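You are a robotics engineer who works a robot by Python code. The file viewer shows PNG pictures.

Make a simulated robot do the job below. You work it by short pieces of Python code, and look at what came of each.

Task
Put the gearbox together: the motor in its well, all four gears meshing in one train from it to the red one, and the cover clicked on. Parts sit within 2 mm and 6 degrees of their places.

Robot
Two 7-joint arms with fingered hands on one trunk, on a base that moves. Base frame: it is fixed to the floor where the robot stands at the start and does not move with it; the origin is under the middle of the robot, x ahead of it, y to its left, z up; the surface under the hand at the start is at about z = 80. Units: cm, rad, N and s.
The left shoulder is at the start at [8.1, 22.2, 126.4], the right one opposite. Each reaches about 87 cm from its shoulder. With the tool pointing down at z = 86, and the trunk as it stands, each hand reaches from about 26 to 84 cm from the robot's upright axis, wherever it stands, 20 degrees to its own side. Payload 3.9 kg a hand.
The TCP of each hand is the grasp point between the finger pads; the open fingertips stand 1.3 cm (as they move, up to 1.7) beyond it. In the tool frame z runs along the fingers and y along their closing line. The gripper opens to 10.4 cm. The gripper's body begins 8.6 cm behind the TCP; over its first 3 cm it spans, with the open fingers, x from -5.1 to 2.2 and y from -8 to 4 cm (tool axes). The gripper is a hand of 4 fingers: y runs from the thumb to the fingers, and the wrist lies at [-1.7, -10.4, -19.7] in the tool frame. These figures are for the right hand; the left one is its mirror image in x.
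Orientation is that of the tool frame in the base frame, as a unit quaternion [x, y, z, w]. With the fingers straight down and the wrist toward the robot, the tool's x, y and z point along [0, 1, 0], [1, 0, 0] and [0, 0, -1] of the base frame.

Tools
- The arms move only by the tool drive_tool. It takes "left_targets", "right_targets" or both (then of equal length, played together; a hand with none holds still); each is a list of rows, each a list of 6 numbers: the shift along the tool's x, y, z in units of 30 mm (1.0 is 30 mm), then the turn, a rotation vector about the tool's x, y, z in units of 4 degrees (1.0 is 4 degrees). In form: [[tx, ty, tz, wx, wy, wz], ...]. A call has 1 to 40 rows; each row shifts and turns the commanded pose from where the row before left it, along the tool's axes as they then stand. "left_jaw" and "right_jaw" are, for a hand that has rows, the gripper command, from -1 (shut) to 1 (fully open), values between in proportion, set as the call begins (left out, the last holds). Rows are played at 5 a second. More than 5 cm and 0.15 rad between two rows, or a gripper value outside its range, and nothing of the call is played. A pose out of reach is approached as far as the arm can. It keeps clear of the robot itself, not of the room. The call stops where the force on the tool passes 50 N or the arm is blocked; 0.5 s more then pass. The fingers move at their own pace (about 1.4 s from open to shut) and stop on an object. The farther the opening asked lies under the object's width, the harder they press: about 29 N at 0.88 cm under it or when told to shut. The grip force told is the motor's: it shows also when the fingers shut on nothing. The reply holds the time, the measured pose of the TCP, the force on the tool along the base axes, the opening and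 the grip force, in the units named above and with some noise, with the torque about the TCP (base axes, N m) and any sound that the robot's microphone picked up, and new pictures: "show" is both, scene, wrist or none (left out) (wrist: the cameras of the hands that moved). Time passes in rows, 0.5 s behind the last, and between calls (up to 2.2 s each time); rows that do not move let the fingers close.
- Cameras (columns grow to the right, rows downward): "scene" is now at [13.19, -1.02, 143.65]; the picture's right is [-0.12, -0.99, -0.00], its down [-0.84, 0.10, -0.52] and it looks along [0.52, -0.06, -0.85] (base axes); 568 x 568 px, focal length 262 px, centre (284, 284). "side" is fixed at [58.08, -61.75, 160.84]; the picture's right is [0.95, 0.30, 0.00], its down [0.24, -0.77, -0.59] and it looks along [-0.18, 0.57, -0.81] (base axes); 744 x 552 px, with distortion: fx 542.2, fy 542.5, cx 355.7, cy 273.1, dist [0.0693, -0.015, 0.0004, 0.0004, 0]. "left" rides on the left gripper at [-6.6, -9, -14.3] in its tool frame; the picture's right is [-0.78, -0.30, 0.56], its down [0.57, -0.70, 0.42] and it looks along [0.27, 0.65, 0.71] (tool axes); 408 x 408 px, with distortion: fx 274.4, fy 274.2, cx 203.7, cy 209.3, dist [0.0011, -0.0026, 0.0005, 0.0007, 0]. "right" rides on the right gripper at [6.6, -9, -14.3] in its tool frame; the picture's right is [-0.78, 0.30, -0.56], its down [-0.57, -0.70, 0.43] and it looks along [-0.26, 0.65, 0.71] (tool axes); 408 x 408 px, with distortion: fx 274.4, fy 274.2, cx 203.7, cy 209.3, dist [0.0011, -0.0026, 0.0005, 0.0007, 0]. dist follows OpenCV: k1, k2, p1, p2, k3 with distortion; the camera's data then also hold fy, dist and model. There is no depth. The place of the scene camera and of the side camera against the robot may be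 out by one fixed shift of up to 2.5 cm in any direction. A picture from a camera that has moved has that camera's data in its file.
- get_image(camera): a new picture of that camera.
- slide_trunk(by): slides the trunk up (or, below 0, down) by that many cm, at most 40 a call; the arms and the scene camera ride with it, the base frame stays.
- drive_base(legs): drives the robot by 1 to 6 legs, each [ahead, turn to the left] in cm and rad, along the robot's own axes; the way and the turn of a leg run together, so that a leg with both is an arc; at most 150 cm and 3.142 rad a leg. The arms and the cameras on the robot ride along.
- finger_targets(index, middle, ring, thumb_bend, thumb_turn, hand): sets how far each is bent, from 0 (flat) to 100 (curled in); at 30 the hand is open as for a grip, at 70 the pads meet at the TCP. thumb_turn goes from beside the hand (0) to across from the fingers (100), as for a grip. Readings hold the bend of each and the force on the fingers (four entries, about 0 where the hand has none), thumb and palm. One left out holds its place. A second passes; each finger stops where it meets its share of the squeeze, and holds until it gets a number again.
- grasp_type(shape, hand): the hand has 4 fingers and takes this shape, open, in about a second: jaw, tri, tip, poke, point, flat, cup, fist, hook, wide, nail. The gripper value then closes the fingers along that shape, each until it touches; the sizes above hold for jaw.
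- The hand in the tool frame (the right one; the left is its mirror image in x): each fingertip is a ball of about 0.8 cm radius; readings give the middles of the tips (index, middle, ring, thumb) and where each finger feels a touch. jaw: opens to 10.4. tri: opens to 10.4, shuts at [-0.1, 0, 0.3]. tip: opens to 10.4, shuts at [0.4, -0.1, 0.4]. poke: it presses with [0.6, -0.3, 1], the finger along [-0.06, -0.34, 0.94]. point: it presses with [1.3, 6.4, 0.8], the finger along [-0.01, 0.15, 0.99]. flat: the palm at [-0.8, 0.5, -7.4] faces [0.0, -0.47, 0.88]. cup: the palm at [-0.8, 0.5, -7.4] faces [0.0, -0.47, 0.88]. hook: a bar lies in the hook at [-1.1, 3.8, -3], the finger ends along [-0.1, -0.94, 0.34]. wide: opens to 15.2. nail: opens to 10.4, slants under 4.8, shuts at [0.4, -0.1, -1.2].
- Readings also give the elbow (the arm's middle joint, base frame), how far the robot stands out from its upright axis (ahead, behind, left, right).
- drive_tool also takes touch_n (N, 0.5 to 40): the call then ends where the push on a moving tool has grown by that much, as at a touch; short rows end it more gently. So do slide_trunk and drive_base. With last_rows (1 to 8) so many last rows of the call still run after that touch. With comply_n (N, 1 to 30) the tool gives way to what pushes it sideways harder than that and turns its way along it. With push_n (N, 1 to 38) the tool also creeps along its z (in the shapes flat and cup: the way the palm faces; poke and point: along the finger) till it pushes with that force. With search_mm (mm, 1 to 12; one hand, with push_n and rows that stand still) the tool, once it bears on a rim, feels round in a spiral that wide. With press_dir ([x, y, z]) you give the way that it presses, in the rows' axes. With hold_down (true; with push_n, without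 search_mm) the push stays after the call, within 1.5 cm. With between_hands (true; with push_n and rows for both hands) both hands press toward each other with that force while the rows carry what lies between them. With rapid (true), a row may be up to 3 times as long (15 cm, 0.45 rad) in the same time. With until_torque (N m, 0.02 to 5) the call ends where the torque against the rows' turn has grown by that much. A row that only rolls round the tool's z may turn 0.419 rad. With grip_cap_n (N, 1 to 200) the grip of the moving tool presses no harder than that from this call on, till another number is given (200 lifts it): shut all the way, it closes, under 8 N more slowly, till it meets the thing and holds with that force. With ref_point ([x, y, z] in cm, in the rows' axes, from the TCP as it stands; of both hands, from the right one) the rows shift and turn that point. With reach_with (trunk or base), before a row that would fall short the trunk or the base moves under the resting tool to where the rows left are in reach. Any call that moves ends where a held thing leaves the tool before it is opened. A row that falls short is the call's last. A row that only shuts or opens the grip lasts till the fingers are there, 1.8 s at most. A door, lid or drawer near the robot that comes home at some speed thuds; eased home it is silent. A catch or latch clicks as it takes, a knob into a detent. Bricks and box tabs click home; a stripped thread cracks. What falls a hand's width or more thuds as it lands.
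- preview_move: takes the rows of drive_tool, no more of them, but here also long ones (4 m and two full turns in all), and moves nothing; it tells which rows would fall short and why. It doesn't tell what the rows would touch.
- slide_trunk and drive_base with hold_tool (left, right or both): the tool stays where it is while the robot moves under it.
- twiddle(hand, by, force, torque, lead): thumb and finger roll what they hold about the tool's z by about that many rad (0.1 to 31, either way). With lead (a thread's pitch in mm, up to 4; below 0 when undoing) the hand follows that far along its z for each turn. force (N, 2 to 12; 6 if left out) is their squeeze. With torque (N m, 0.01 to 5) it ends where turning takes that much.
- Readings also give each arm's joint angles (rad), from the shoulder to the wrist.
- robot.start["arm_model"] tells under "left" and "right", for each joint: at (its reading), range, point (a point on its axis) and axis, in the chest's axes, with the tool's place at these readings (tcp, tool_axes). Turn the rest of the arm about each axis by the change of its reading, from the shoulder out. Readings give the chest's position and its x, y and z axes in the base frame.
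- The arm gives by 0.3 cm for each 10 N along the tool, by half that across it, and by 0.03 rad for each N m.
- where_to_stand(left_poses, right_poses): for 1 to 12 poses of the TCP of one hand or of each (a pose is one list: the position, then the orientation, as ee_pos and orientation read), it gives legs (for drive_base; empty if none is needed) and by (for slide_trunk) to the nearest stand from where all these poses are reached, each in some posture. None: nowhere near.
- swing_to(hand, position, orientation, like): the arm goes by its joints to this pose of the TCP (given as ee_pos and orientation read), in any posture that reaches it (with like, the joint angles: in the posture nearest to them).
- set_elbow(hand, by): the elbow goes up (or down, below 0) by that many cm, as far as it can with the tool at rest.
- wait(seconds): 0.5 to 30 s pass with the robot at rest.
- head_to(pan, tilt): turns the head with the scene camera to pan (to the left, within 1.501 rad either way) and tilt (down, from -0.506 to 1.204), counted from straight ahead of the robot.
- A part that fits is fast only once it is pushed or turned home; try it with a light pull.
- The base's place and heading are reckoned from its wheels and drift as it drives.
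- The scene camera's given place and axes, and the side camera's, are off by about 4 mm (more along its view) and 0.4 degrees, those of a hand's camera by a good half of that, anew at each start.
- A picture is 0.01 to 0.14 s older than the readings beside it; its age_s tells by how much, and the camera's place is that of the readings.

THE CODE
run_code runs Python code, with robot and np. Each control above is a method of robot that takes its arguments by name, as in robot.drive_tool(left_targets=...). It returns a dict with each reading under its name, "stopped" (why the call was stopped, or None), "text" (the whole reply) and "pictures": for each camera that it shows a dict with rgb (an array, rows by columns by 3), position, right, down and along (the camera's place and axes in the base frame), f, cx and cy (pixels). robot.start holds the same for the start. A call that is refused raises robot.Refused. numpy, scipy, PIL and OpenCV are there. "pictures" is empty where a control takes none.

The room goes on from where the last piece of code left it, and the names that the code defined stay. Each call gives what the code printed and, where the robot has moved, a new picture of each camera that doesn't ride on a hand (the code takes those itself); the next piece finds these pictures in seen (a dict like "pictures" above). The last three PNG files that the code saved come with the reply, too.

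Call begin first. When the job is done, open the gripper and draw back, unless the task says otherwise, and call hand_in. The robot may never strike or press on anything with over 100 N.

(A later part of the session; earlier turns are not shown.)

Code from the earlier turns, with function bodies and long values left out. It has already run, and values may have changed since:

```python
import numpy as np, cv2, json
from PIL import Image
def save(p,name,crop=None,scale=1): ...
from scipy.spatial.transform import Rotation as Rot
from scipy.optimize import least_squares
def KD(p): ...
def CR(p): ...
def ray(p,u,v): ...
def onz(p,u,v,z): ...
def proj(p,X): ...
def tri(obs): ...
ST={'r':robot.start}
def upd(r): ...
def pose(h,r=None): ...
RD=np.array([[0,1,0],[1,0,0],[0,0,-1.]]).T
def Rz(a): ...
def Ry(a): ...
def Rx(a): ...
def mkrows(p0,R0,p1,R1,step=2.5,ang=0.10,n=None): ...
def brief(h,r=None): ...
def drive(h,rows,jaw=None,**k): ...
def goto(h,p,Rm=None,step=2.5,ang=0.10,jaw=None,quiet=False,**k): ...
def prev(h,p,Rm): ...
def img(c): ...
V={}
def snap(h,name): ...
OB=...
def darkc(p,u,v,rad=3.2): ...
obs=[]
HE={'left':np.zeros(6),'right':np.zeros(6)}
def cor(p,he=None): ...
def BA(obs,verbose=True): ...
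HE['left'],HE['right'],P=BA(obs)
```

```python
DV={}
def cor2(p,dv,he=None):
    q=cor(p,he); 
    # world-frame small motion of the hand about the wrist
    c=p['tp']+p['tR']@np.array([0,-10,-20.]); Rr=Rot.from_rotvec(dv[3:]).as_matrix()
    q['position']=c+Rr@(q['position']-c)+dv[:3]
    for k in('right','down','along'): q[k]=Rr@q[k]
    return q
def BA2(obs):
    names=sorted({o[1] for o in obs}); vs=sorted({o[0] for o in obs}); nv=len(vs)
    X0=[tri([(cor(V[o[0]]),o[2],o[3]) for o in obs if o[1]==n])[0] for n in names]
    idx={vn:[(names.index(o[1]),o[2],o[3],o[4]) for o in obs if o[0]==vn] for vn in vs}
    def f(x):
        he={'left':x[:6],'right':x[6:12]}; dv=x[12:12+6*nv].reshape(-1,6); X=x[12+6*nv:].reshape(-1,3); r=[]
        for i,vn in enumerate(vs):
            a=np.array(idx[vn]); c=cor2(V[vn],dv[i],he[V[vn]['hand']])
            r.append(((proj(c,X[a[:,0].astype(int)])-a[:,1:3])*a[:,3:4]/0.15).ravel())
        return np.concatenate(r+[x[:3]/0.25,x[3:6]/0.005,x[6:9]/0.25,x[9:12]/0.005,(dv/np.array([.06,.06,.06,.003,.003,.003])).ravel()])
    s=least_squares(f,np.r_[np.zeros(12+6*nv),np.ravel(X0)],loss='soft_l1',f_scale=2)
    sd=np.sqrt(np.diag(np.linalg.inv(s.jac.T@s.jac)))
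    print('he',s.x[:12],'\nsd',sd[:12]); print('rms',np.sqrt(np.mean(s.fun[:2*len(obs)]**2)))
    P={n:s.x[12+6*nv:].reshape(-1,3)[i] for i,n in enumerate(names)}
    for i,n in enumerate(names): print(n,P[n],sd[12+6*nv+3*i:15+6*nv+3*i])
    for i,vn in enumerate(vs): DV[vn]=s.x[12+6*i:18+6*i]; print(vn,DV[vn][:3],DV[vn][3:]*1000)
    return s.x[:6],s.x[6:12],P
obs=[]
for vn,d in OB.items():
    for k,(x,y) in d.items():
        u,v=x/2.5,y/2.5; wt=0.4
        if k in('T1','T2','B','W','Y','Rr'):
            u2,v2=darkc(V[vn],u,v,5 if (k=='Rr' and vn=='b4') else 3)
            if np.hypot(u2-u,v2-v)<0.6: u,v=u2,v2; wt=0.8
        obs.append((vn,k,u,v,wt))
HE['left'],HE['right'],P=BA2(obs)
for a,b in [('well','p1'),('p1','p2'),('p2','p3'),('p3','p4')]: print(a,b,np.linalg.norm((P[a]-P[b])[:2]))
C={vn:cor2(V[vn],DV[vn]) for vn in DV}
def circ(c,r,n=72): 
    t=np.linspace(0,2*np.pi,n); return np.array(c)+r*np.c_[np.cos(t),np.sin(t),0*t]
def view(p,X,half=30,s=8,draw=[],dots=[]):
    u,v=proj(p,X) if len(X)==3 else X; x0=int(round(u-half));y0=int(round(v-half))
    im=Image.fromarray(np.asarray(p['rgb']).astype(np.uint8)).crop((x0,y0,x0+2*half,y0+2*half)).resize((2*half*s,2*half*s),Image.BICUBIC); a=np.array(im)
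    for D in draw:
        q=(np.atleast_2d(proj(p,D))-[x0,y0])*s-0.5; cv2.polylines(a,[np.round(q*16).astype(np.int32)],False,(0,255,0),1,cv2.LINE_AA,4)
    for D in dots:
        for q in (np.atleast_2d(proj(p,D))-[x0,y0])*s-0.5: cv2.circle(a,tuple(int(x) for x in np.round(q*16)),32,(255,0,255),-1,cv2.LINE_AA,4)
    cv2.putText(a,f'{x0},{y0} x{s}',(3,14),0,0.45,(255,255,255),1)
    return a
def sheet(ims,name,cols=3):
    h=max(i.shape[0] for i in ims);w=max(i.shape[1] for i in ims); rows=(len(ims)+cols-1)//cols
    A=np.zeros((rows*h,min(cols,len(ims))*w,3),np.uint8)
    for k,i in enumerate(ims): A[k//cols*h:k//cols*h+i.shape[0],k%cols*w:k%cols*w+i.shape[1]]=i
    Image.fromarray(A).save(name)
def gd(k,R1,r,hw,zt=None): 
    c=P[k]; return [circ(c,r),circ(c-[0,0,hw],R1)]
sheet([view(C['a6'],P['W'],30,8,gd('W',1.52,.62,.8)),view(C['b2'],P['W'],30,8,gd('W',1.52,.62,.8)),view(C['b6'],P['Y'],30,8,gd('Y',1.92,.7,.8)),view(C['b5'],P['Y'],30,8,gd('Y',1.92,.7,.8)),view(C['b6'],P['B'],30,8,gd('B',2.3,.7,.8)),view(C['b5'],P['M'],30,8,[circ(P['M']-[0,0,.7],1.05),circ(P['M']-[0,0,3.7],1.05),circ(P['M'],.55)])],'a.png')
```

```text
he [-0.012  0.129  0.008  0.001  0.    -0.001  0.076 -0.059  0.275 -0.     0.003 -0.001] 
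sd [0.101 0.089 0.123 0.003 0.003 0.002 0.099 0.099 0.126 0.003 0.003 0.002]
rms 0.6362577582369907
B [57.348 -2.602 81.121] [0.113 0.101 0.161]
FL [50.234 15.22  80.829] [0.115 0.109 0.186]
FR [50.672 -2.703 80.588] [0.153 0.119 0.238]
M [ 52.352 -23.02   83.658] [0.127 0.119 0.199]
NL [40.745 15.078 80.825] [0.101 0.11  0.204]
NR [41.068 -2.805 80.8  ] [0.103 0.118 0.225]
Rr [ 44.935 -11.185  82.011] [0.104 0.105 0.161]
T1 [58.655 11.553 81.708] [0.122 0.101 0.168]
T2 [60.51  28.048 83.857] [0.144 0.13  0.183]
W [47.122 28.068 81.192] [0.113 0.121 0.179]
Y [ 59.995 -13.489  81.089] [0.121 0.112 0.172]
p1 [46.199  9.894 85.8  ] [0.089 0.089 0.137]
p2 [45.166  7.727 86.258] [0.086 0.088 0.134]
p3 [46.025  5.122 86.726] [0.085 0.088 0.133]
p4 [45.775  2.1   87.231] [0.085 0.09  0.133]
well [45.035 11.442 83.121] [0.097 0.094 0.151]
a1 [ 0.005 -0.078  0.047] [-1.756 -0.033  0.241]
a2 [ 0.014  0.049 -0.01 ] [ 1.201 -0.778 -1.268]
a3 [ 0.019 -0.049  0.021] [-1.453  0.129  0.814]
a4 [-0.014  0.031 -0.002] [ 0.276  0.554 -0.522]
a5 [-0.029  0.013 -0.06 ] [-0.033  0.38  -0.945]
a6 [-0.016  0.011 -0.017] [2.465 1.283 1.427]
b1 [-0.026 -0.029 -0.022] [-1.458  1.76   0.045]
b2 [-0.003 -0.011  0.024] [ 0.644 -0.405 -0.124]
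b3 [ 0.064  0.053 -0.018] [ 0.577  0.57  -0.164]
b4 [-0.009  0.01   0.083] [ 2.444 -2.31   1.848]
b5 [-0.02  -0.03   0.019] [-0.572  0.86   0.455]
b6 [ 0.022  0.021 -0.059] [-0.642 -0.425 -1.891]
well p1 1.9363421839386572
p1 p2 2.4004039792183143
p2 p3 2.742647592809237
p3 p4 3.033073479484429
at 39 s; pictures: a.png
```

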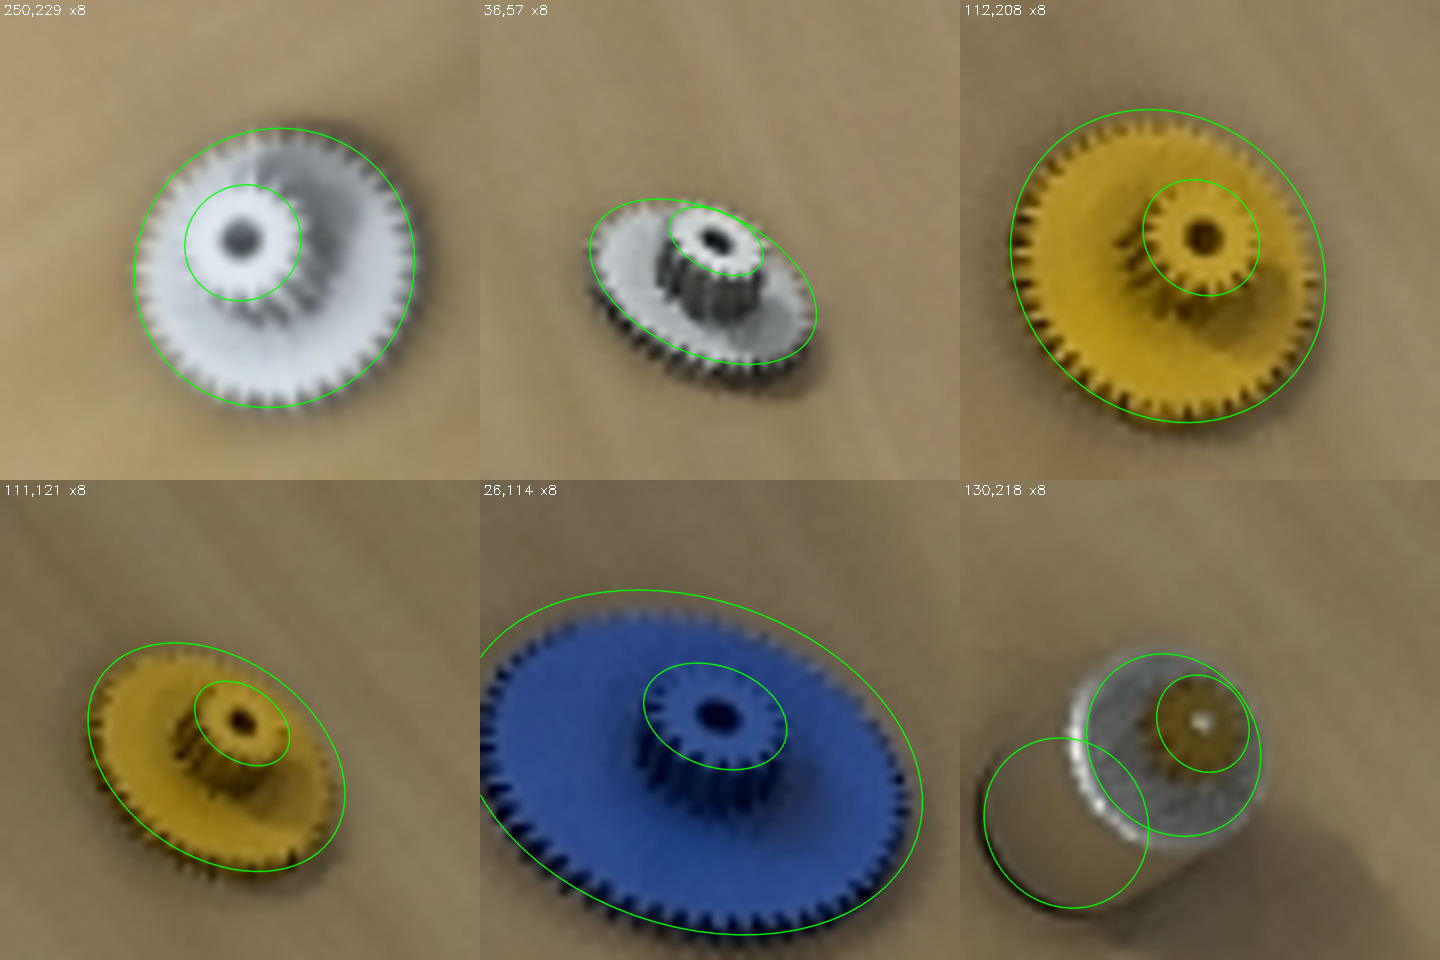

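```python
def pind(k,hb):
    c=P[k]; return [circ([c[0],c[1],83.12],.4),circ([c[0],c[1],hb],.4),circ(c-[0,0,.3],.2)]
dr=pind('p1',84.4)+pind('p2',84.9)+pind('p3',85.4)+pind('p4',85.9)+[circ(P['well'],1.2)]
sheet([view(C['b3'],P['p1']-[0,0,2],45,8,dr),view(C['b3'],P['p4']-[0,-1,2],45,8,dr),view(C['b3'],P['p1']-[0,0,2],45,8),view(C['b3'],P['p4']-[0,-1,2],45,8)],'a.png',2)
md=[circ(P['M']-[0,0,.75],1.17),circ(P['M']-[0,0,3.7],1.17),circ(P['M']-[0,0,.1],.56)]
rd=[circ(P['Rr'],.9),circ(P['Rr']-[0,0,1.75],2.56)]
sheet([view(C['b5'],P['M']-[0,0,2],30,8,md),view(C['b1'],P['M']-[0,0,2],30,8,md),view(C['a3'],P['M']-[0,0,2],30,8,md),view(C['a3'],P['Rr']-[0,0,1],30,8,rd),view(C['b4'],P['Rr']-[0,0,1],48,5,rd),view(C['b2'],P['well'],30,8,dr)],'b.png')
```

```text
at 39 s; pictures: a.png, b.png
```

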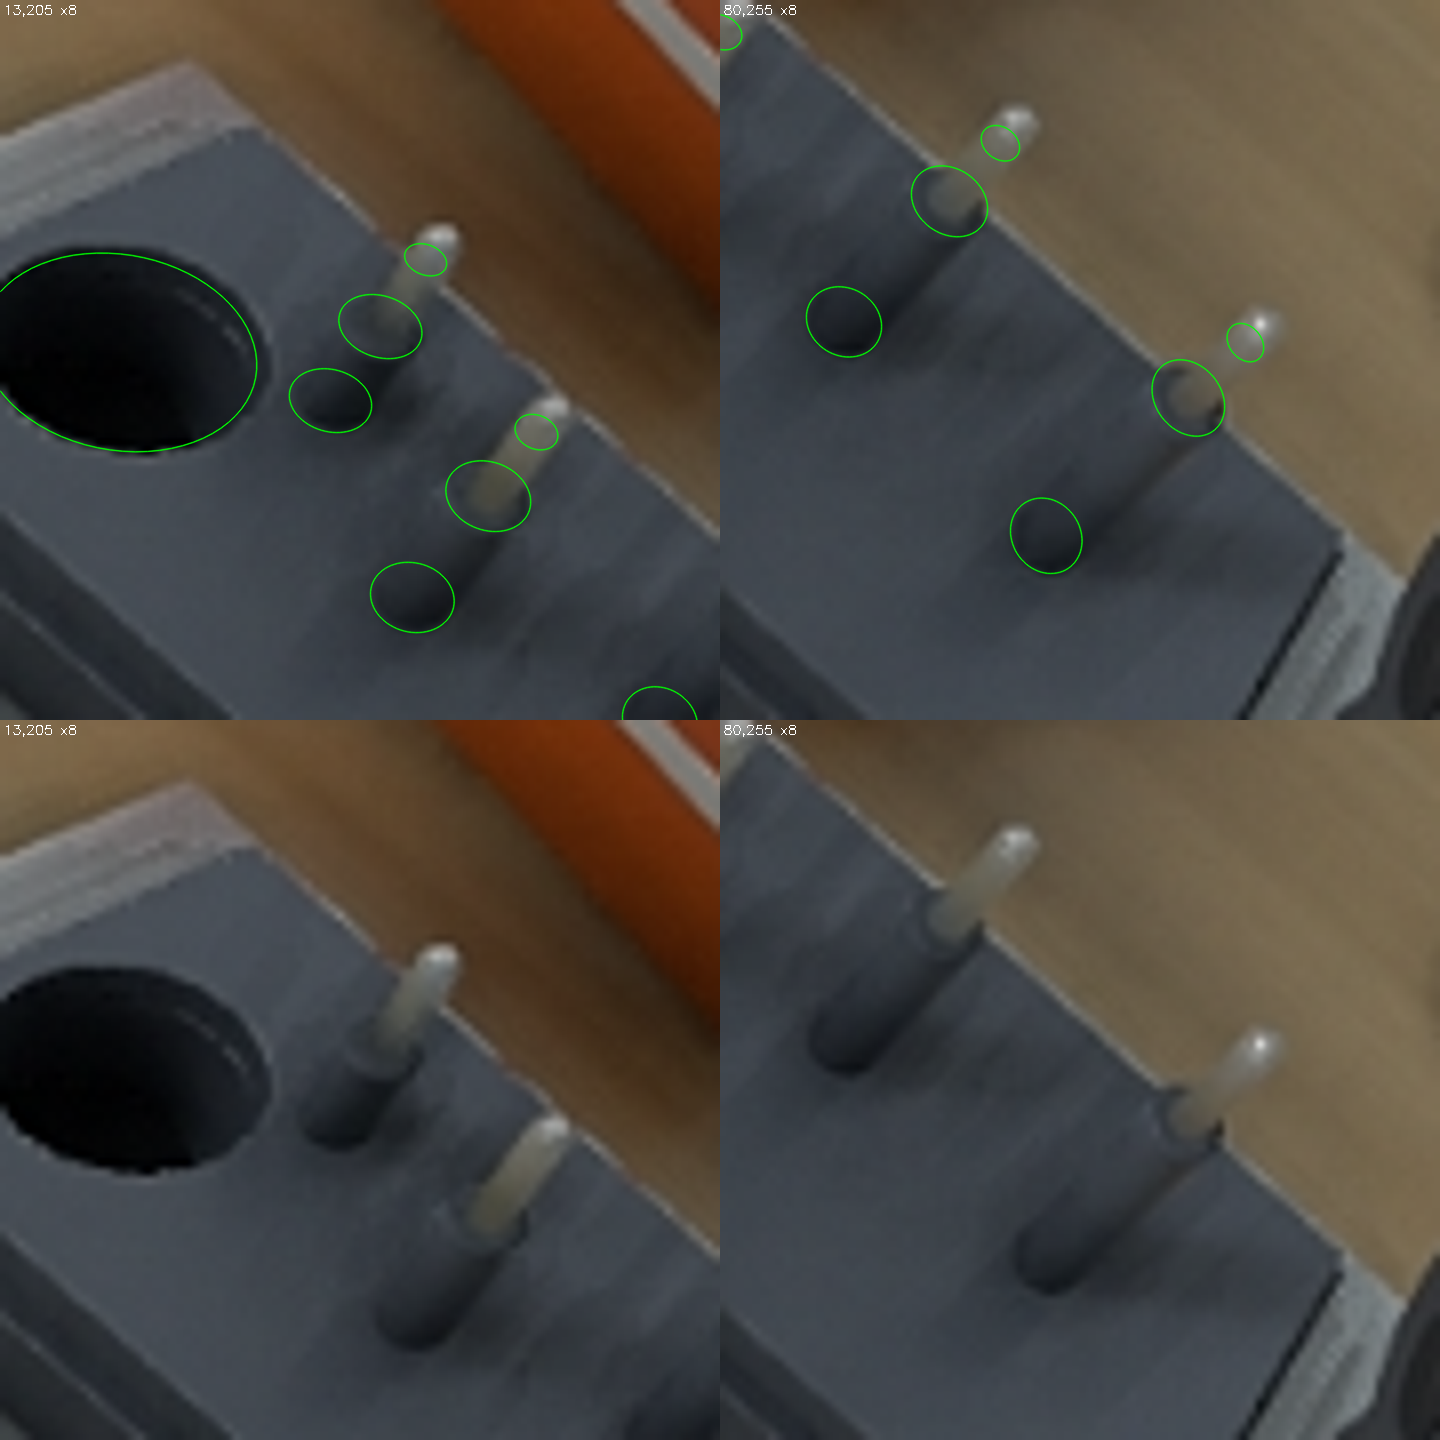

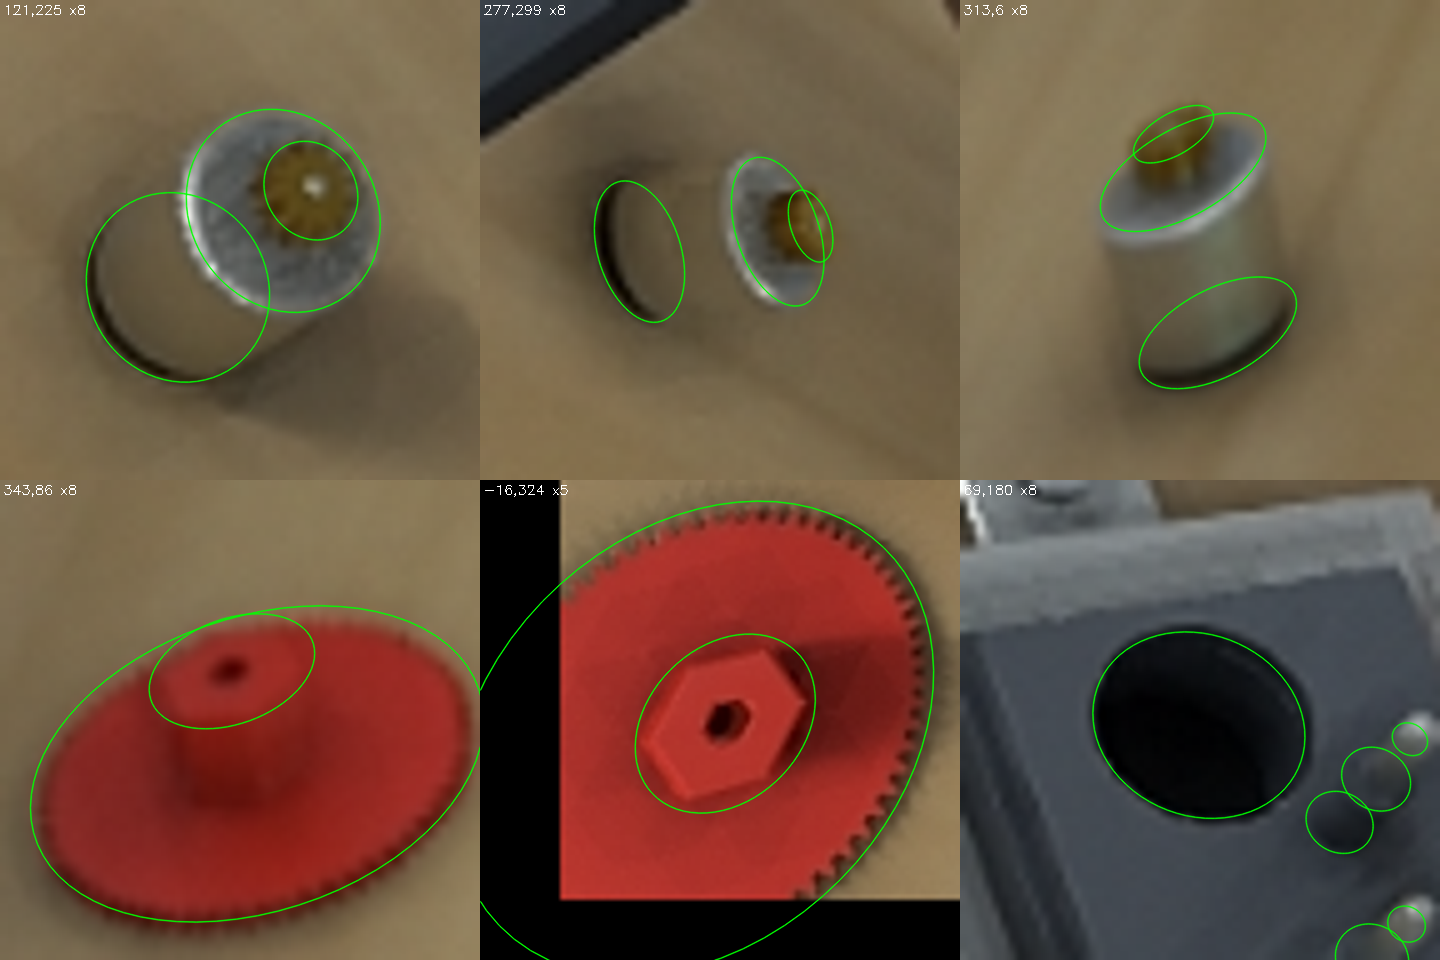

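```python
goto('right',[55,-18,94],Rz(20)@RD)
Z=[[0]*6]
ims=[]
for sh in ['tip','nail','tri']:
    r=upd(robot.grasp_type(shape=sh,hand='right'))
    for j in [0,-0.4,-0.55,-0.75,-1]:
        r=drive('right',Z*3,j)
        print(sh,j,'w',r['right_gripper_width'],'g',r['right_grasp_force'],r['right_fingertips'],r['right_bend'])
        if j in(-0.4,-0.75):
            p=img('right'); ims.append(view(p,(206,263),80,3))
    drive('right',Z*2,0)
sheet([ims[0],ims[2],ims[4],ims[1],ims[3],ims[5]],'a.png')
print(r['text'])
```

```text
right p [ 55.02 -17.95  94.24] rpy [ 0.1 -0.3 20.1] F [-0.2, -0.3, 0.4] w 10.38 g 0.1 stop None t 40.3
tip 0 w 5.13 g 0.0 [[0.98, 3.33, 0.35], [-1.13, -0.36, -4.45], [-2.95, -0.64, -5.37], [0.07, -3.39, 0.27]] [51.0, 93.0, 95.0, 51.0, 100.0]
tip -0.4 w 3.2 g 0.1 [[0.86, 2.12, 0.38], [-1.14, -0.33, -4.61], [-2.95, -0.64, -5.37], [0.03, -2.41, 0.3]] [59.0, 93.0, 95.0, 58.0, 100.0]
tip -0.55 w 2.25 g 0.0 [[0.82, 1.82, 0.4], [-1.14, -0.33, -4.61], [-2.95, -0.64, -5.37], [-0.05, -2.01, 0.31]] [61.0, 93.0, 95.0, 61.0, 100.0]
tip -0.75 w 1.16 g 0.0 [[0.8, 1.21, 0.42], [-1.14, -0.33, -4.61], [-2.95, -0.64, -5.37], [0.01, -1.51, 0.33]] [65.0, 93.0, 95.0, 65.0, 100.0]
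tip -1 w 0.01 g 29.3 [[0.63, -1.15, -0.12], [-1.07, -0.28, -4.91], [-3.01, -0.66, -5.85], [-0.51, 0.56, -0.17]] [75.0, 95.0, 97.0, 75.0, 100.0]
nail 0 w 5.15 g 0.1 [[1.02, 3.13, -0.9], [-1.09, -0.24, -4.61], [-2.98, -0.68, -5.37], [-0.02, -3.43, -1.08]] [58.0, 93.0, 95.0, 40.0, 100.0]
nail -0.4 w 3.08 g 0.0 [[0.91, 2.25, -1.18], [-1.08, -0.45, -4.52], [-2.98, -0.68, -5.37], [0.03, -2.39, -1.35]] [70.0, 93.0, 95.0, 50.0, 100.0]
nail -0.55 w 2.37 g 0.1 [[0.89, 1.84, -1.18], [-1.08, -0.45, -4.52], [-2.98, -0.68, -5.37], [0.08, -1.99, -1.36]] [72.0, 93.0, 95.0, 50.0, 100.0]
nail -0.75 w 1.28 g 0.1 [[0.82, 1.24, -1.19], [-1.08, -0.45, -4.52], [-2.98, -0.68, -5.37], [-0.05, -1.53, -1.31]] [73.0, 93.0, 95.0, 50.0, 100.0]
nail -1 w 0.0 g 28.9 [[0.74, 0.01, -1.35], [-1.07, -0.25, -5.11], [-3.02, -0.68, -5.94], [-0.29, -0.31, -1.52]] [78.0, 96.0, 99.0, 58.0, 100.0]
tri 0 w 5.19 g 0.1 [[1.03, 3.49, 0.34], [-1.08, 3.26, 0.39], [-2.96, -0.63, -5.39], [0.01, -3.44, 0.26]] [50.0, 50.0, 95.0, 50.0, 100.0]
tri -0.4 w 3.19 g 0.0 [[0.83, 2.28, 0.4], [-1.12, 2.35, 0.35], [-2.96, -0.63, -5.39], [0.02, -2.41, 0.3]] [58.0, 58.0, 95.0, 58.0, 100.0]
tri -0.55 w 2.17 g 0.1 [[0.79, 1.89, 0.4], [-1.07, 1.92, 0.46], [-2.96, -0.63, -5.39], [0.0, -1.99, 0.24]] [61.0, 62.0, 95.0, 62.0, 100.0]
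tri -0.75 w 1.2 g 0.2 [[0.82, 1.49, 0.38], [-1.14, 1.46, 0.33], [-2.96, -0.63, -5.39], [-0.04, -1.52, 0.34]] [65.0, 65.0, 95.0, 65.0, 100.0]
tri -1 w 0.0 g 29.2 [[0.65, 0.54, 0.36], [-1.11, 0.15, 0.27], [-3.01, -0.7, -5.92], [-0.06, -0.23, 0.14]] [70.0, 72.0, 99.0, 70.0, 100.0]
time_s: 67.7
left_ee_pos: [43.98, 31.04, 94.65]
left_orientation: [0.706, 0.708, 0.002, 0.001]
left_wrist_force: [-0.3, -0.2, -0.1]
left_mean force: [0.06, 0.12, 0.39]
left_ft_torque: [-0.02, 0.04, 0.01]
left_gripper_width: 10.38
left_grasp_force: 0.0
left_shape: jaw
left_bend: [30.0, 30.0, 30.0, 30.0, 98.0]
left_finger forces: [0.0, 0.1, 0.0, 0.0, 0.0, 0.0]
left_fingertips: [[-1.18, 5.92, 0.33], [1.1, 6.0, 0.37], [3.52, 6.03, 0.01], [0.04, -6.02, 0.16]]
left_joint angles: [-0.349, 1.539, -0.246, 2.41, 0.475, -0.838, 1.164]
left_elbow: [5.61, 51.12, 124.37]
right_ee_pos: [55.01, -17.93, 94.24]
right_orientation: [0.572, 0.82, 0.003, 0.0]
right_wrist_force: [-0.9, 1.3, 0.2]
right_mean force: [-0.08, -0.06, 0.06]
right_ft_torque: [-0.01, -0.01, 0.0]
right_gripper_width: 0.0
right_grasp_force: 29.2
right_shape: tri
right_bend: [70.0, 72.0, 99.0, 70.0, 100.0]
right_finger forces: [0.0, 0.0, 0.0, 0.0, 0.1, 0.0]
right_fingertips: [[0.65, 0.54, 0.36], [-1.11, 0.15, 0.27], [-3.01, -0.7, -5.92], [-0.06, -0.23, 0.14]]
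right_joint angles: [0.319, 0.927, -0.599, 2.098, 0.614, -1.129, 0.574]
right_elbow: [17.58, -43.89, 109.39]
right joints allow a turn about the tool's z of: [1.396, -3.665]
trunk travel left (down, up): [-71.4, 22.6]
robot x, y, heading: [-0.06, 0.14, -0.001]
stands out: [60.0, 23.5, 58.3, 51.7]
chest position: [0.07, -0.02, 125.99]
chest axes: [[1.0, 0.0, -0.0001], [0.0, 1.0, 0.0], [0.0001, 0.0, 1.0]]
head pan, tilt: [-0.124, 1.018]
at 69 s; pictures: scene, side, a.png
```

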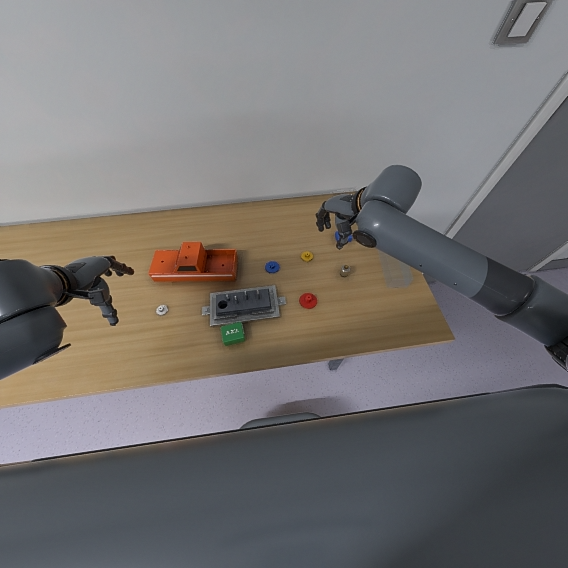

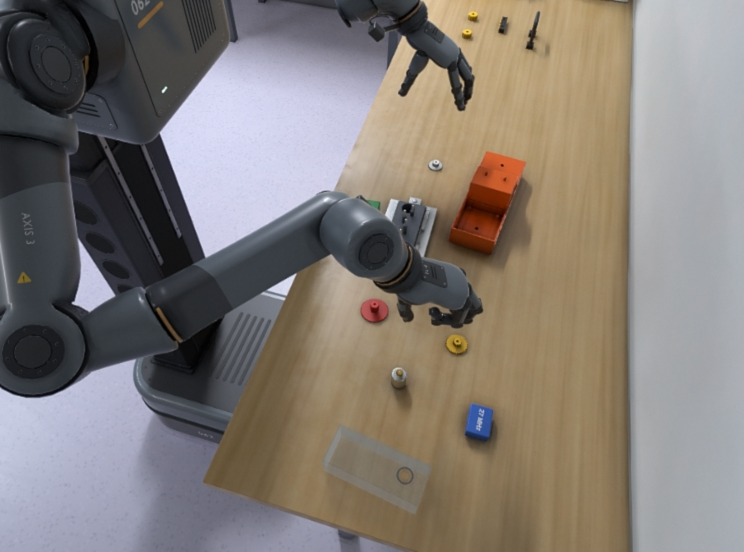

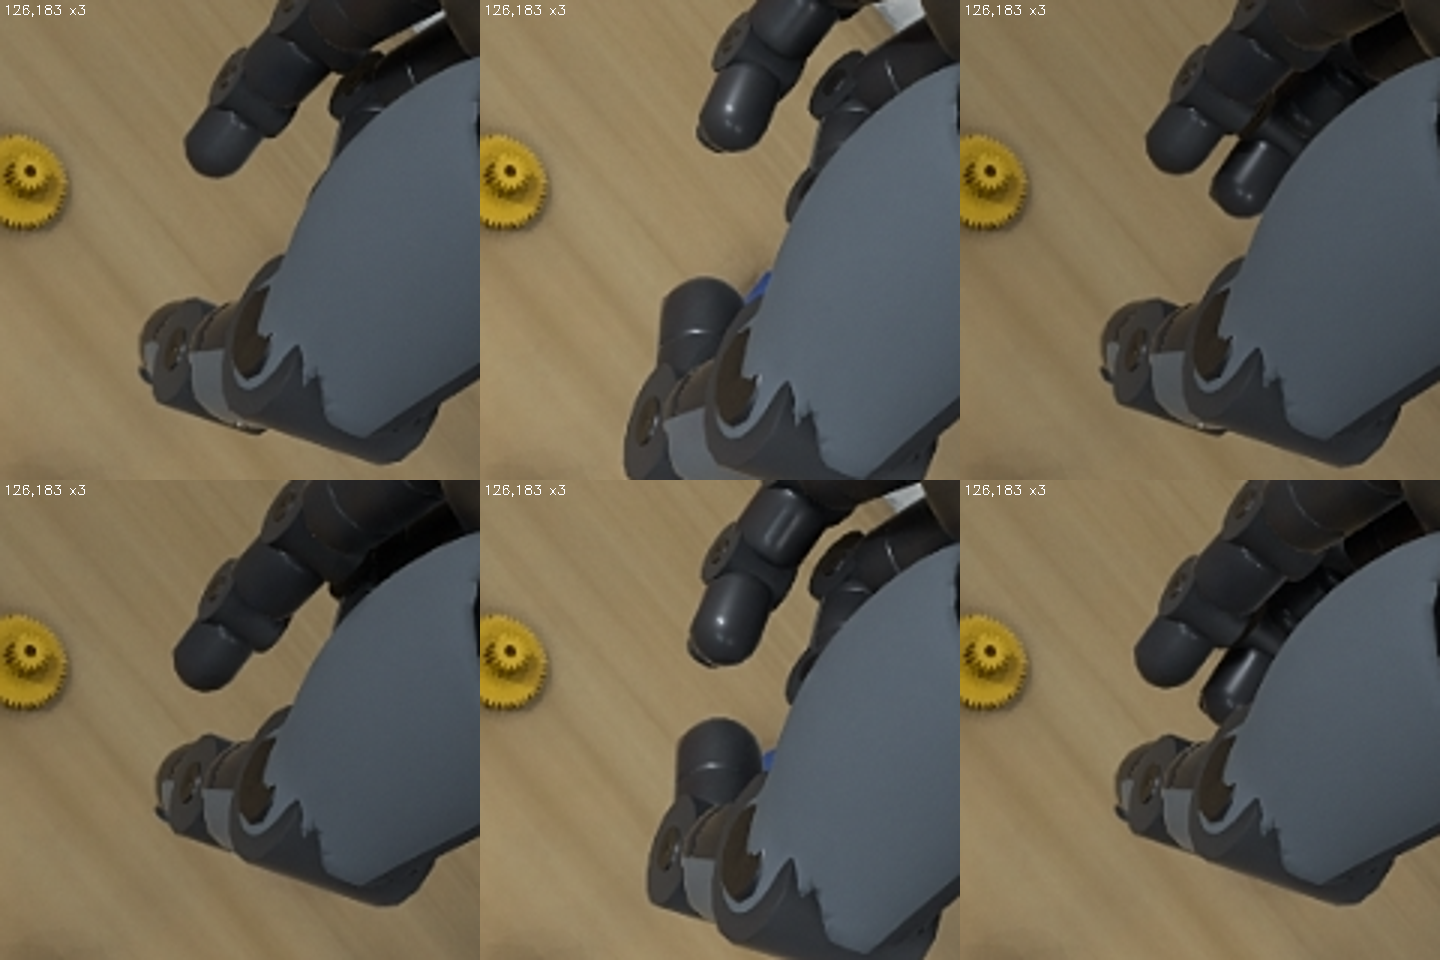

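```python
def fine(h,p,Rm,tol=0.05,atol=0.3,n=4,quiet=False):
    p=np.array(p,float)
    for i in range(n):
        p0,R0=pose(h); e=np.linalg.norm(p-p0); a=np.degrees(np.linalg.norm(Rot.from_matrix(R0.T@Rm).as_rotvec()))
        if e<tol and a<atol: break
        r=drive(h,mkrows(p0,R0,p,Rm,1.5,0.08)+[[0]*6]*2)
        if r['stopped']: break
    if not quiet: brief(h)
def tips(h,r=None):
    r=r or ST['r']; p,Rm=pose(h,r); return p+np.array(r[h+'_fingertips'])@Rm.T
def jw(w): return w/5.2-1
r=drive('right',Z*2,jw(4.6))
Rm=Rz(30)@RD
tgt=np.array([P['M'][0],P['M'][1],82.7])-Rm@np.array([-0.1,-0.1,0])
goto('right',tgt+[0,0,5],Rm); fine('right',tgt+[0,0,2.5],Rm)
p=snap('right','t'); print(tips('right'),r['right_fingertips'])
md=[circ(P['M']-[0,0,.8],1.17),circ(P['M']-[0,0,3.7],1.17),circ(P['M']-[0,0,.1],.56)]
sheet([view(cor(p),P['M']-[0,0,1],70,7,md,[tips('right')])],'a.png')
```

```text
right p [ 52.47 -23.06  87.69] rpy [ 0.1  0.3 29.6] F [-0.1, 0.0, -0.3] w 4.64 g 0.1 stop None t 71.2
right p [ 52.35 -22.99  85.19] rpy [ 0.2 -0.  30.3] F [0.2, 0.2, 1.3] w 4.64 g 0.0 stop None t 74.3
[[ 54.574 -20.511  84.835]
 [ 55.58  -22.355  84.779]
 [ 53.273 -25.93   90.581]
 [ 49.598 -24.583  84.998]] [[1.02, 3.17, 0.36], [-1.08, 3.03, 0.47], [-2.99, -0.68, -5.4], [0.01, -3.18, 0.19]]
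at 75 s; pictures: scene, side, a.png
```

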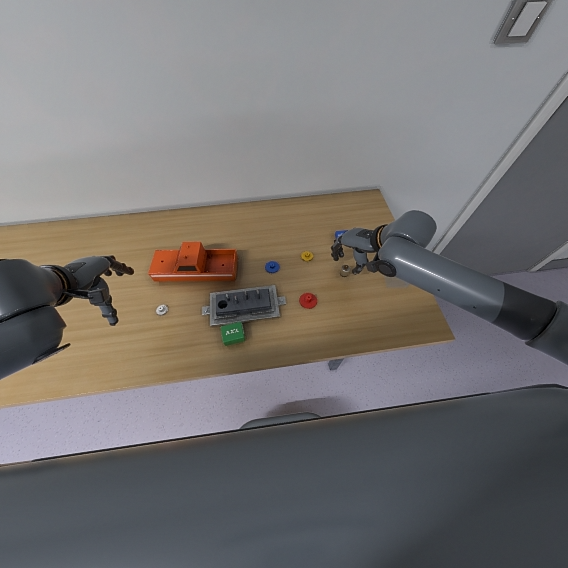

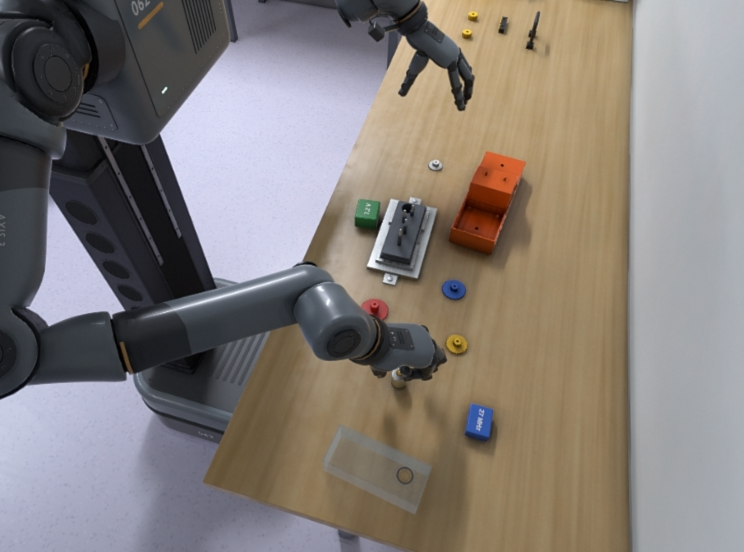

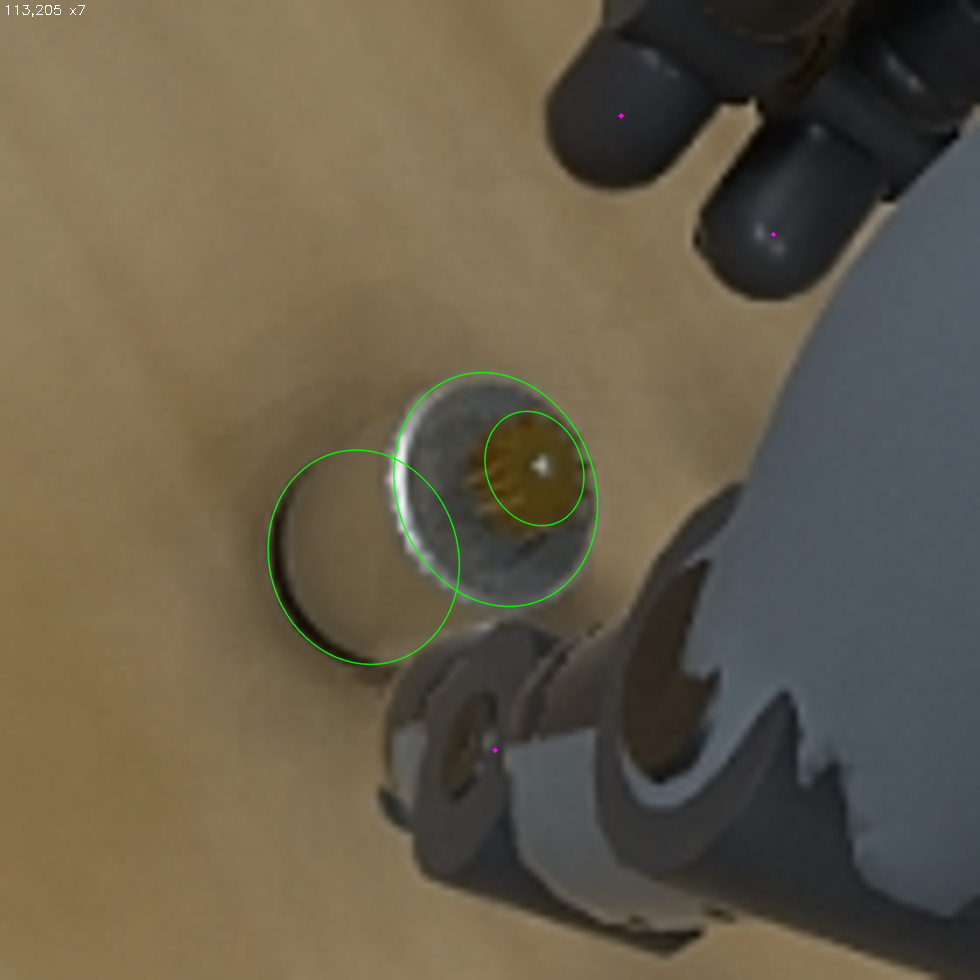

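```python
def hand(h,r=None):
    r=r or ST['r']; print('  tips',r[h+'_fingertips'],'ff',r[h+'_finger forces'],'w',r[h+'_gripper_width'],'g',r[h+'_grasp_force'],'meanF',r.get(h+'_mean force'),'T',r[h+'_ft_torque'])
def extra(r=None):
    r=r or ST['r']
    skip=('time_s','left_','right_','trunk','robot x','stands','chest','head','right joints','left joints')
    for l in r['text'].split('\n'):
        if not l.startswith(skip) or 'touch' in l: print('  >',l)
goto('right',tgt+[0,0,0.3],Rm,step=0.8,touch_n=4); fine('right',tgt,Rm)
r=drive('right',Z*2,jw(3.0),grip_cap_n=7); hand('right')
r=drive('right',Z*4,-1,grip_cap_n=7); hand('right'); extra()
p=snap('right','m0'); hand('right'); brief('right')
i1=view(cor(p),P['M']-[0,0,1],45,8,md,[tips('right')])
sheet([i1],'a.png')
```

```text
right p [ 52.24 -22.7   82.84] rpy [ 0.2 -0.  30.3] F [0.4, 0.0, 0.2] w 4.64 g 0.1 stop None t 76.3
right p [ 52.27 -22.93  82.64] rpy [-0.3 -0.  30.3] F [0.0, 0.3, -0.3] w 4.64 g 0.0 stop None t 79.0
  tips [[0.91, 2.18, 0.39], [-1.07, 2.28, 0.36], [-2.99, -0.68, -5.4], [0.06, -2.22, 0.21]] ff [0.0, 0.0, 0.1, 0.0, 0.0, 0.1] w 2.93 g 0.1 meanF [0.06, -0.06, 0.17] T [-0.03, -0.03, 0.02]
  tips [[0.78, 1.49, 0.37], [-1.1, 1.49, 0.36], [-2.95, -0.69, -6.06], [-0.02, -1.92, 0.28]] ff [3.1, 1.7, 0.0, 0.0, 4.9, 0.0] w 1.65 g 5.7 meanF [-0.09, 0.03, 0.11] T [-0.02, 0.01, -0.03]
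  > right_touch: [[0.58, 1.03, 0.39], [-0.68, 0.98, 0.28], -, [0.0, -1.17, 0.32]]
  tips [[0.76, 1.55, 0.53], [-1.1, 1.49, 0.36], [-3.0, -0.46, -6.43], [-0.02, -1.77, 0.32]] ff [4.0, 2.2, 0.1, 0.0, 6.0, 0.1] w 1.6 g 7.3 meanF [-0.33, 0.24, -0.08] T [0.0, 0.01, 0.03]
right p [ 52.28 -22.91  82.65] rpy [-0.3 -0.  30.3] F [-0.2, 0.3, -0.3] w 1.6 g 7.3 stop None t 83.0
at 83 s; pictures: scene, side, a.png
```

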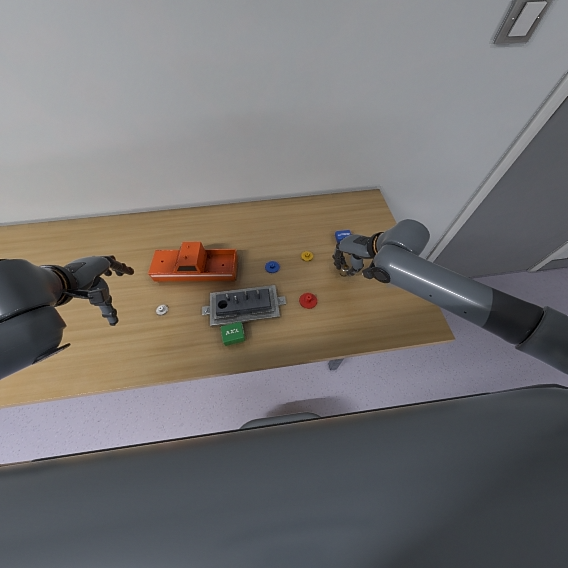

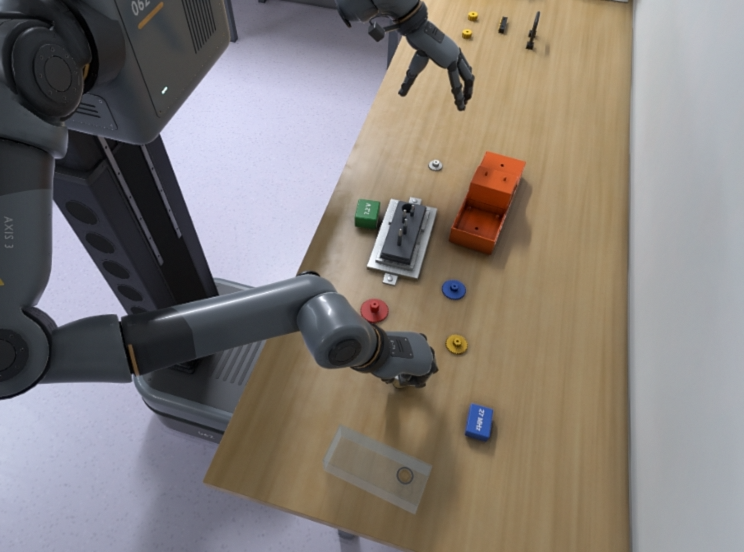

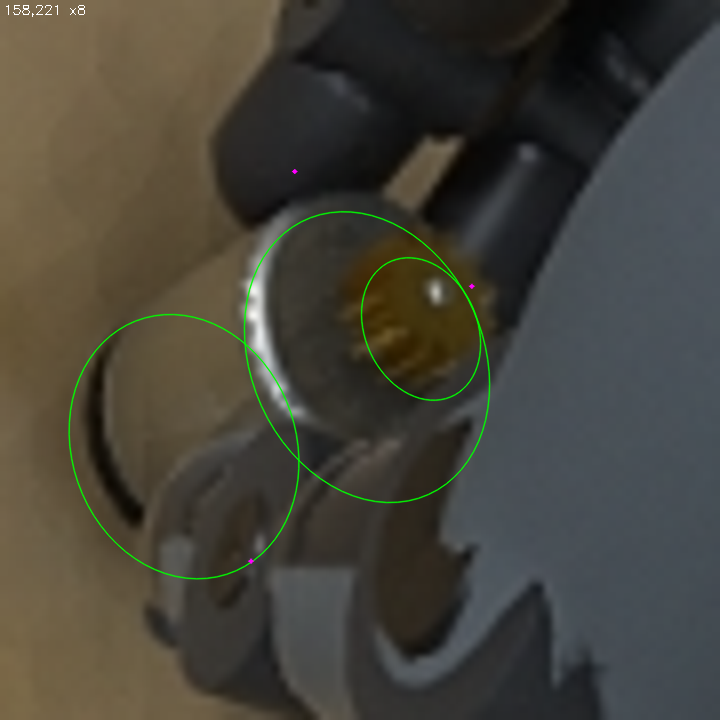

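```python
p0,_=pose('right')
goto('right',p0+[0,0,2],Rm,step=0.7); goto('right',p0+[0,0,10],Rm); hand('right'); extra()
CAM={}
for h,vn in(('left','a1'),('right','b1')):
    c=cor(V[vn]); CAM[h]=(c['tR'].T@(c['position']-c['tp']),c['tR'].T@CR(c).T)
print(CAM)
def campose(h,p,Rt):
    q=dict(V['a1' if h=='left' else 'b1']); q['position']=np.array(p)+Rt@CAM[h][0]; q['right'],q['down'],q['along']=(Rt@CAM[h][1]).T; return q
def observe_pose(h,X,Rt,uv,dist):
    c=campose(h,[0,0,0],Rt); o,d=ray(c,*uv); return np.array(X)-d*dist-o, d
for yaw,pit,uv,dist in [(-70,-25,(330,270),23),(-60,-30,(320,290),22),(-60,-40,(320,290),22),(-75,-35,(310,280),23)]:
    Rt=Rz(yaw)@Ry(pit)@RD; p,d=observe_pose('left',[45.5,10,85],Rt,uv,dist)
    print(yaw,pit,'tcp',p,'cam',p+Rt@CAM['left'][0],'dir',d,'wrist',p+Rt@[1.7,-10.4,-19.7]); print(prev('left',p,Rt))
```

```text
right p [ 52.27 -22.96  84.9 ] rpy [-0.1  0.6 29.7] F [-1.1, -0.1, -0.1] w 1.59 g 6.7 stop None t 84.2
right p [ 52.15 -22.95  92.32] rpy [ 0.1 -0.2 29.7] F [-1.5, -0.4, -1.3] w 1.59 g 6.8 stop None t 85.5
  tips [[0.76, 1.55, 0.53], [-1.1, 1.49, 0.36], [-3.0, -0.46, -6.43], [0.0, -1.85, 0.32]] ff [4.6, 2.0, 0.0, 0.0, 6.3, 0.0] w 1.59 g 6.8 meanF None T [0.0, -0.01, 0.01]
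  > right_touch: [[0.52, 1.04, 0.41], [-0.67, 0.95, 0.29], -, [-0.02, -1.2, 0.27]]
{'left': (array([ -6.46 ,  -9.074, -14.296]), array([[-0.775,  0.572,  0.269],
       [-0.294, -0.703,  0.647],
       [ 0.559,  0.423,  0.713]])), 'right': (array([  6.879,  -8.947, -14.178]), array([[-0.776, -0.573, -0.264],
       [ 0.297, -0.701,  0.648],
       [-0.556,  0.425,  0.714]]))}
-70 -25 tcp [50.285 13.415 92.537] cam [ 39.335  24.61  101.659] dir [ 0.268 -0.635 -0.724] wrist [ 45.811  30.677 105.996]
every row is in reach
left fingertips at the last pose, as now bent (base frame): [[51.1, 7.9, 94.9], [53.3, 8.6, 94.9], [55.5, 9.6, 95.2], [48.5, 18.5, 90.1]]
-60 -30 tcp [48.826 12.908 92.252] cam [ 35.728  22.673 100.096] dir [ 0.444 -0.576 -0.686] wrist [ 40.87   30.088 104.113]
every row is in reach
left fingertips at the last pose, as now bent (base frame): [[50.5, 7.8, 95.1], [52.5, 8.8, 95.1], [54.5, 10.2, 95.4], [46.2, 17.4, 89.4]]
-60 -40 tcp [48.203 13.987 91.993] cam [34.538 24.735 97.113] dir [ 0.498 -0.67  -0.551] wrist [ 39.36   32.703 100.4  ]
every row is in reach
left fingertips at the last pose, as now bent (base frame): [[49.6, 9.3, 95.7], [51.6, 10.4, 95.7], [53.6, 11.8, 96.0], [45.9, 17.9, 88.3]]
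-75 -35 tcp [48.673 13.764 92.015] cam [38.386 27.192 98.521] dir [ 0.309 -0.747 -0.588] wrist [ 45.185  33.348 102.187]
every row is in reach
left fingertips at the last pose, as now bent (base frame): [[48.8, 8.7, 95.3], [51.1, 9.1, 95.3], [53.4, 10.0, 95.6], [47.4, 18.5, 88.7]]
at 86 s; pictures: scene, side
```

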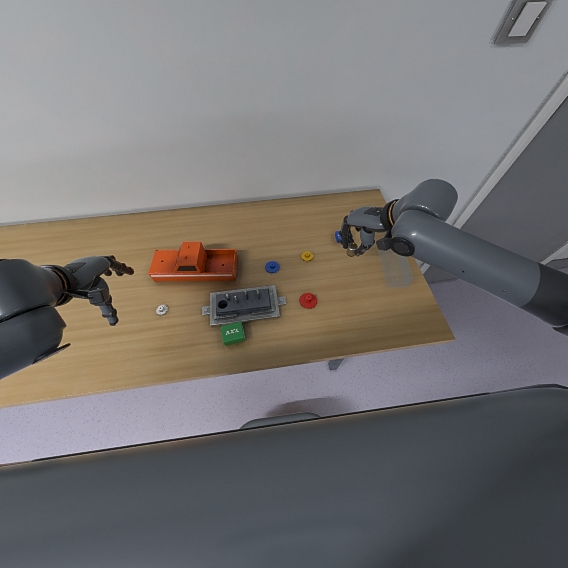

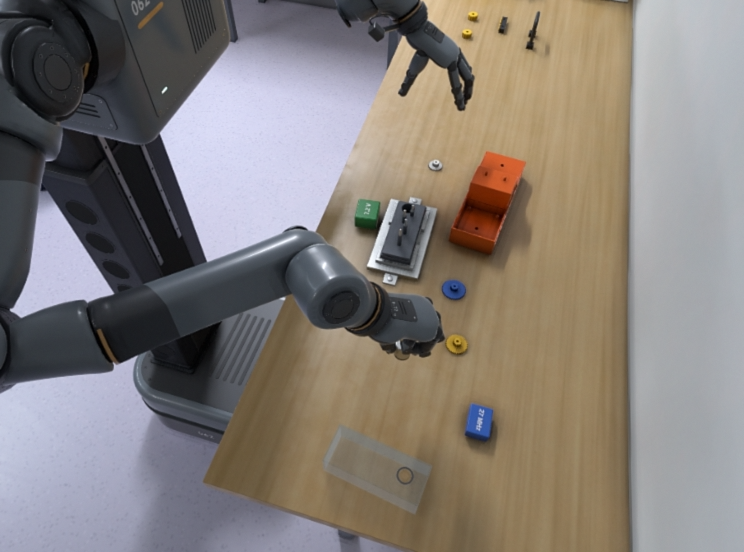

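```python
for yaw,pit,uv,dist in [(-50,-45,(360,260),26),(-55,-50,(355,270),25),(-60,-45,(360,280),27),(-60,-55,(350,280),26)]:
    Rt=Rz(yaw)@Ry(pit)@RD; p,d=observe_pose('left',[45.5,9,85],Rt,uv,dist)
    print(yaw,pit,'tcp',p,'cam',p+Rt@CAM['left'][0],'dir',d,'wrist',p+Rt@[1.7,-10.4,-19.7]); print(prev('left',p,Rt)[:100])
print(prev('right',[45,11.4,91],Rm))
```

```text
-50 -45 tcp [47.405 19.093 93.277] cam [31.833 27.599 96.97 ] dir [ 0.526 -0.715 -0.46 ] wrist [35.026 36.49  99.853]
every row is in reach
left fingertips at the last pose, as now bent (base frame): [[49.3, 15.0, 97.4
-55 -50 tcp [47.831 18.122 92.723] cam [32.912 28.165 94.962] dir [ 0.504 -0.767 -0.398] wrist [36.733 36.935 97.419]
every row is in reach
left fingertips at the last pose, as now bent (base frame): [[49.2, 14.2, 97.2
-60 -45 tcp [48.197 18.391 94.921] cam [34.34  29.472 98.614] dir [ 0.413 -0.758 -0.504] wrist [ 39.028  37.674 101.497]
every row is in reach
left fingertips at the last pose, as now bent (base frame): [[49.4, 14.0, 99.1
-60 -55 tcp [47.237 18.767 92.921] cam [33.184 30.185 93.689] dir [ 0.474 -0.815 -0.334] wrist [37.658 38.758 95.702]
every row is in reach
left fingertips at the last pose, as now bent (base frame): [[48.0, 15.1, 97.8
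every row is in reach
right fingertips at the last pose, as now bent (base frame): [[45.8, 12.9, 90.7], [46.8, 11.3, 90.9], [46.0, 8.6, 97.6], [43.3, 10.5, 90.9]]
at 86 s; pictures: scene, side
```

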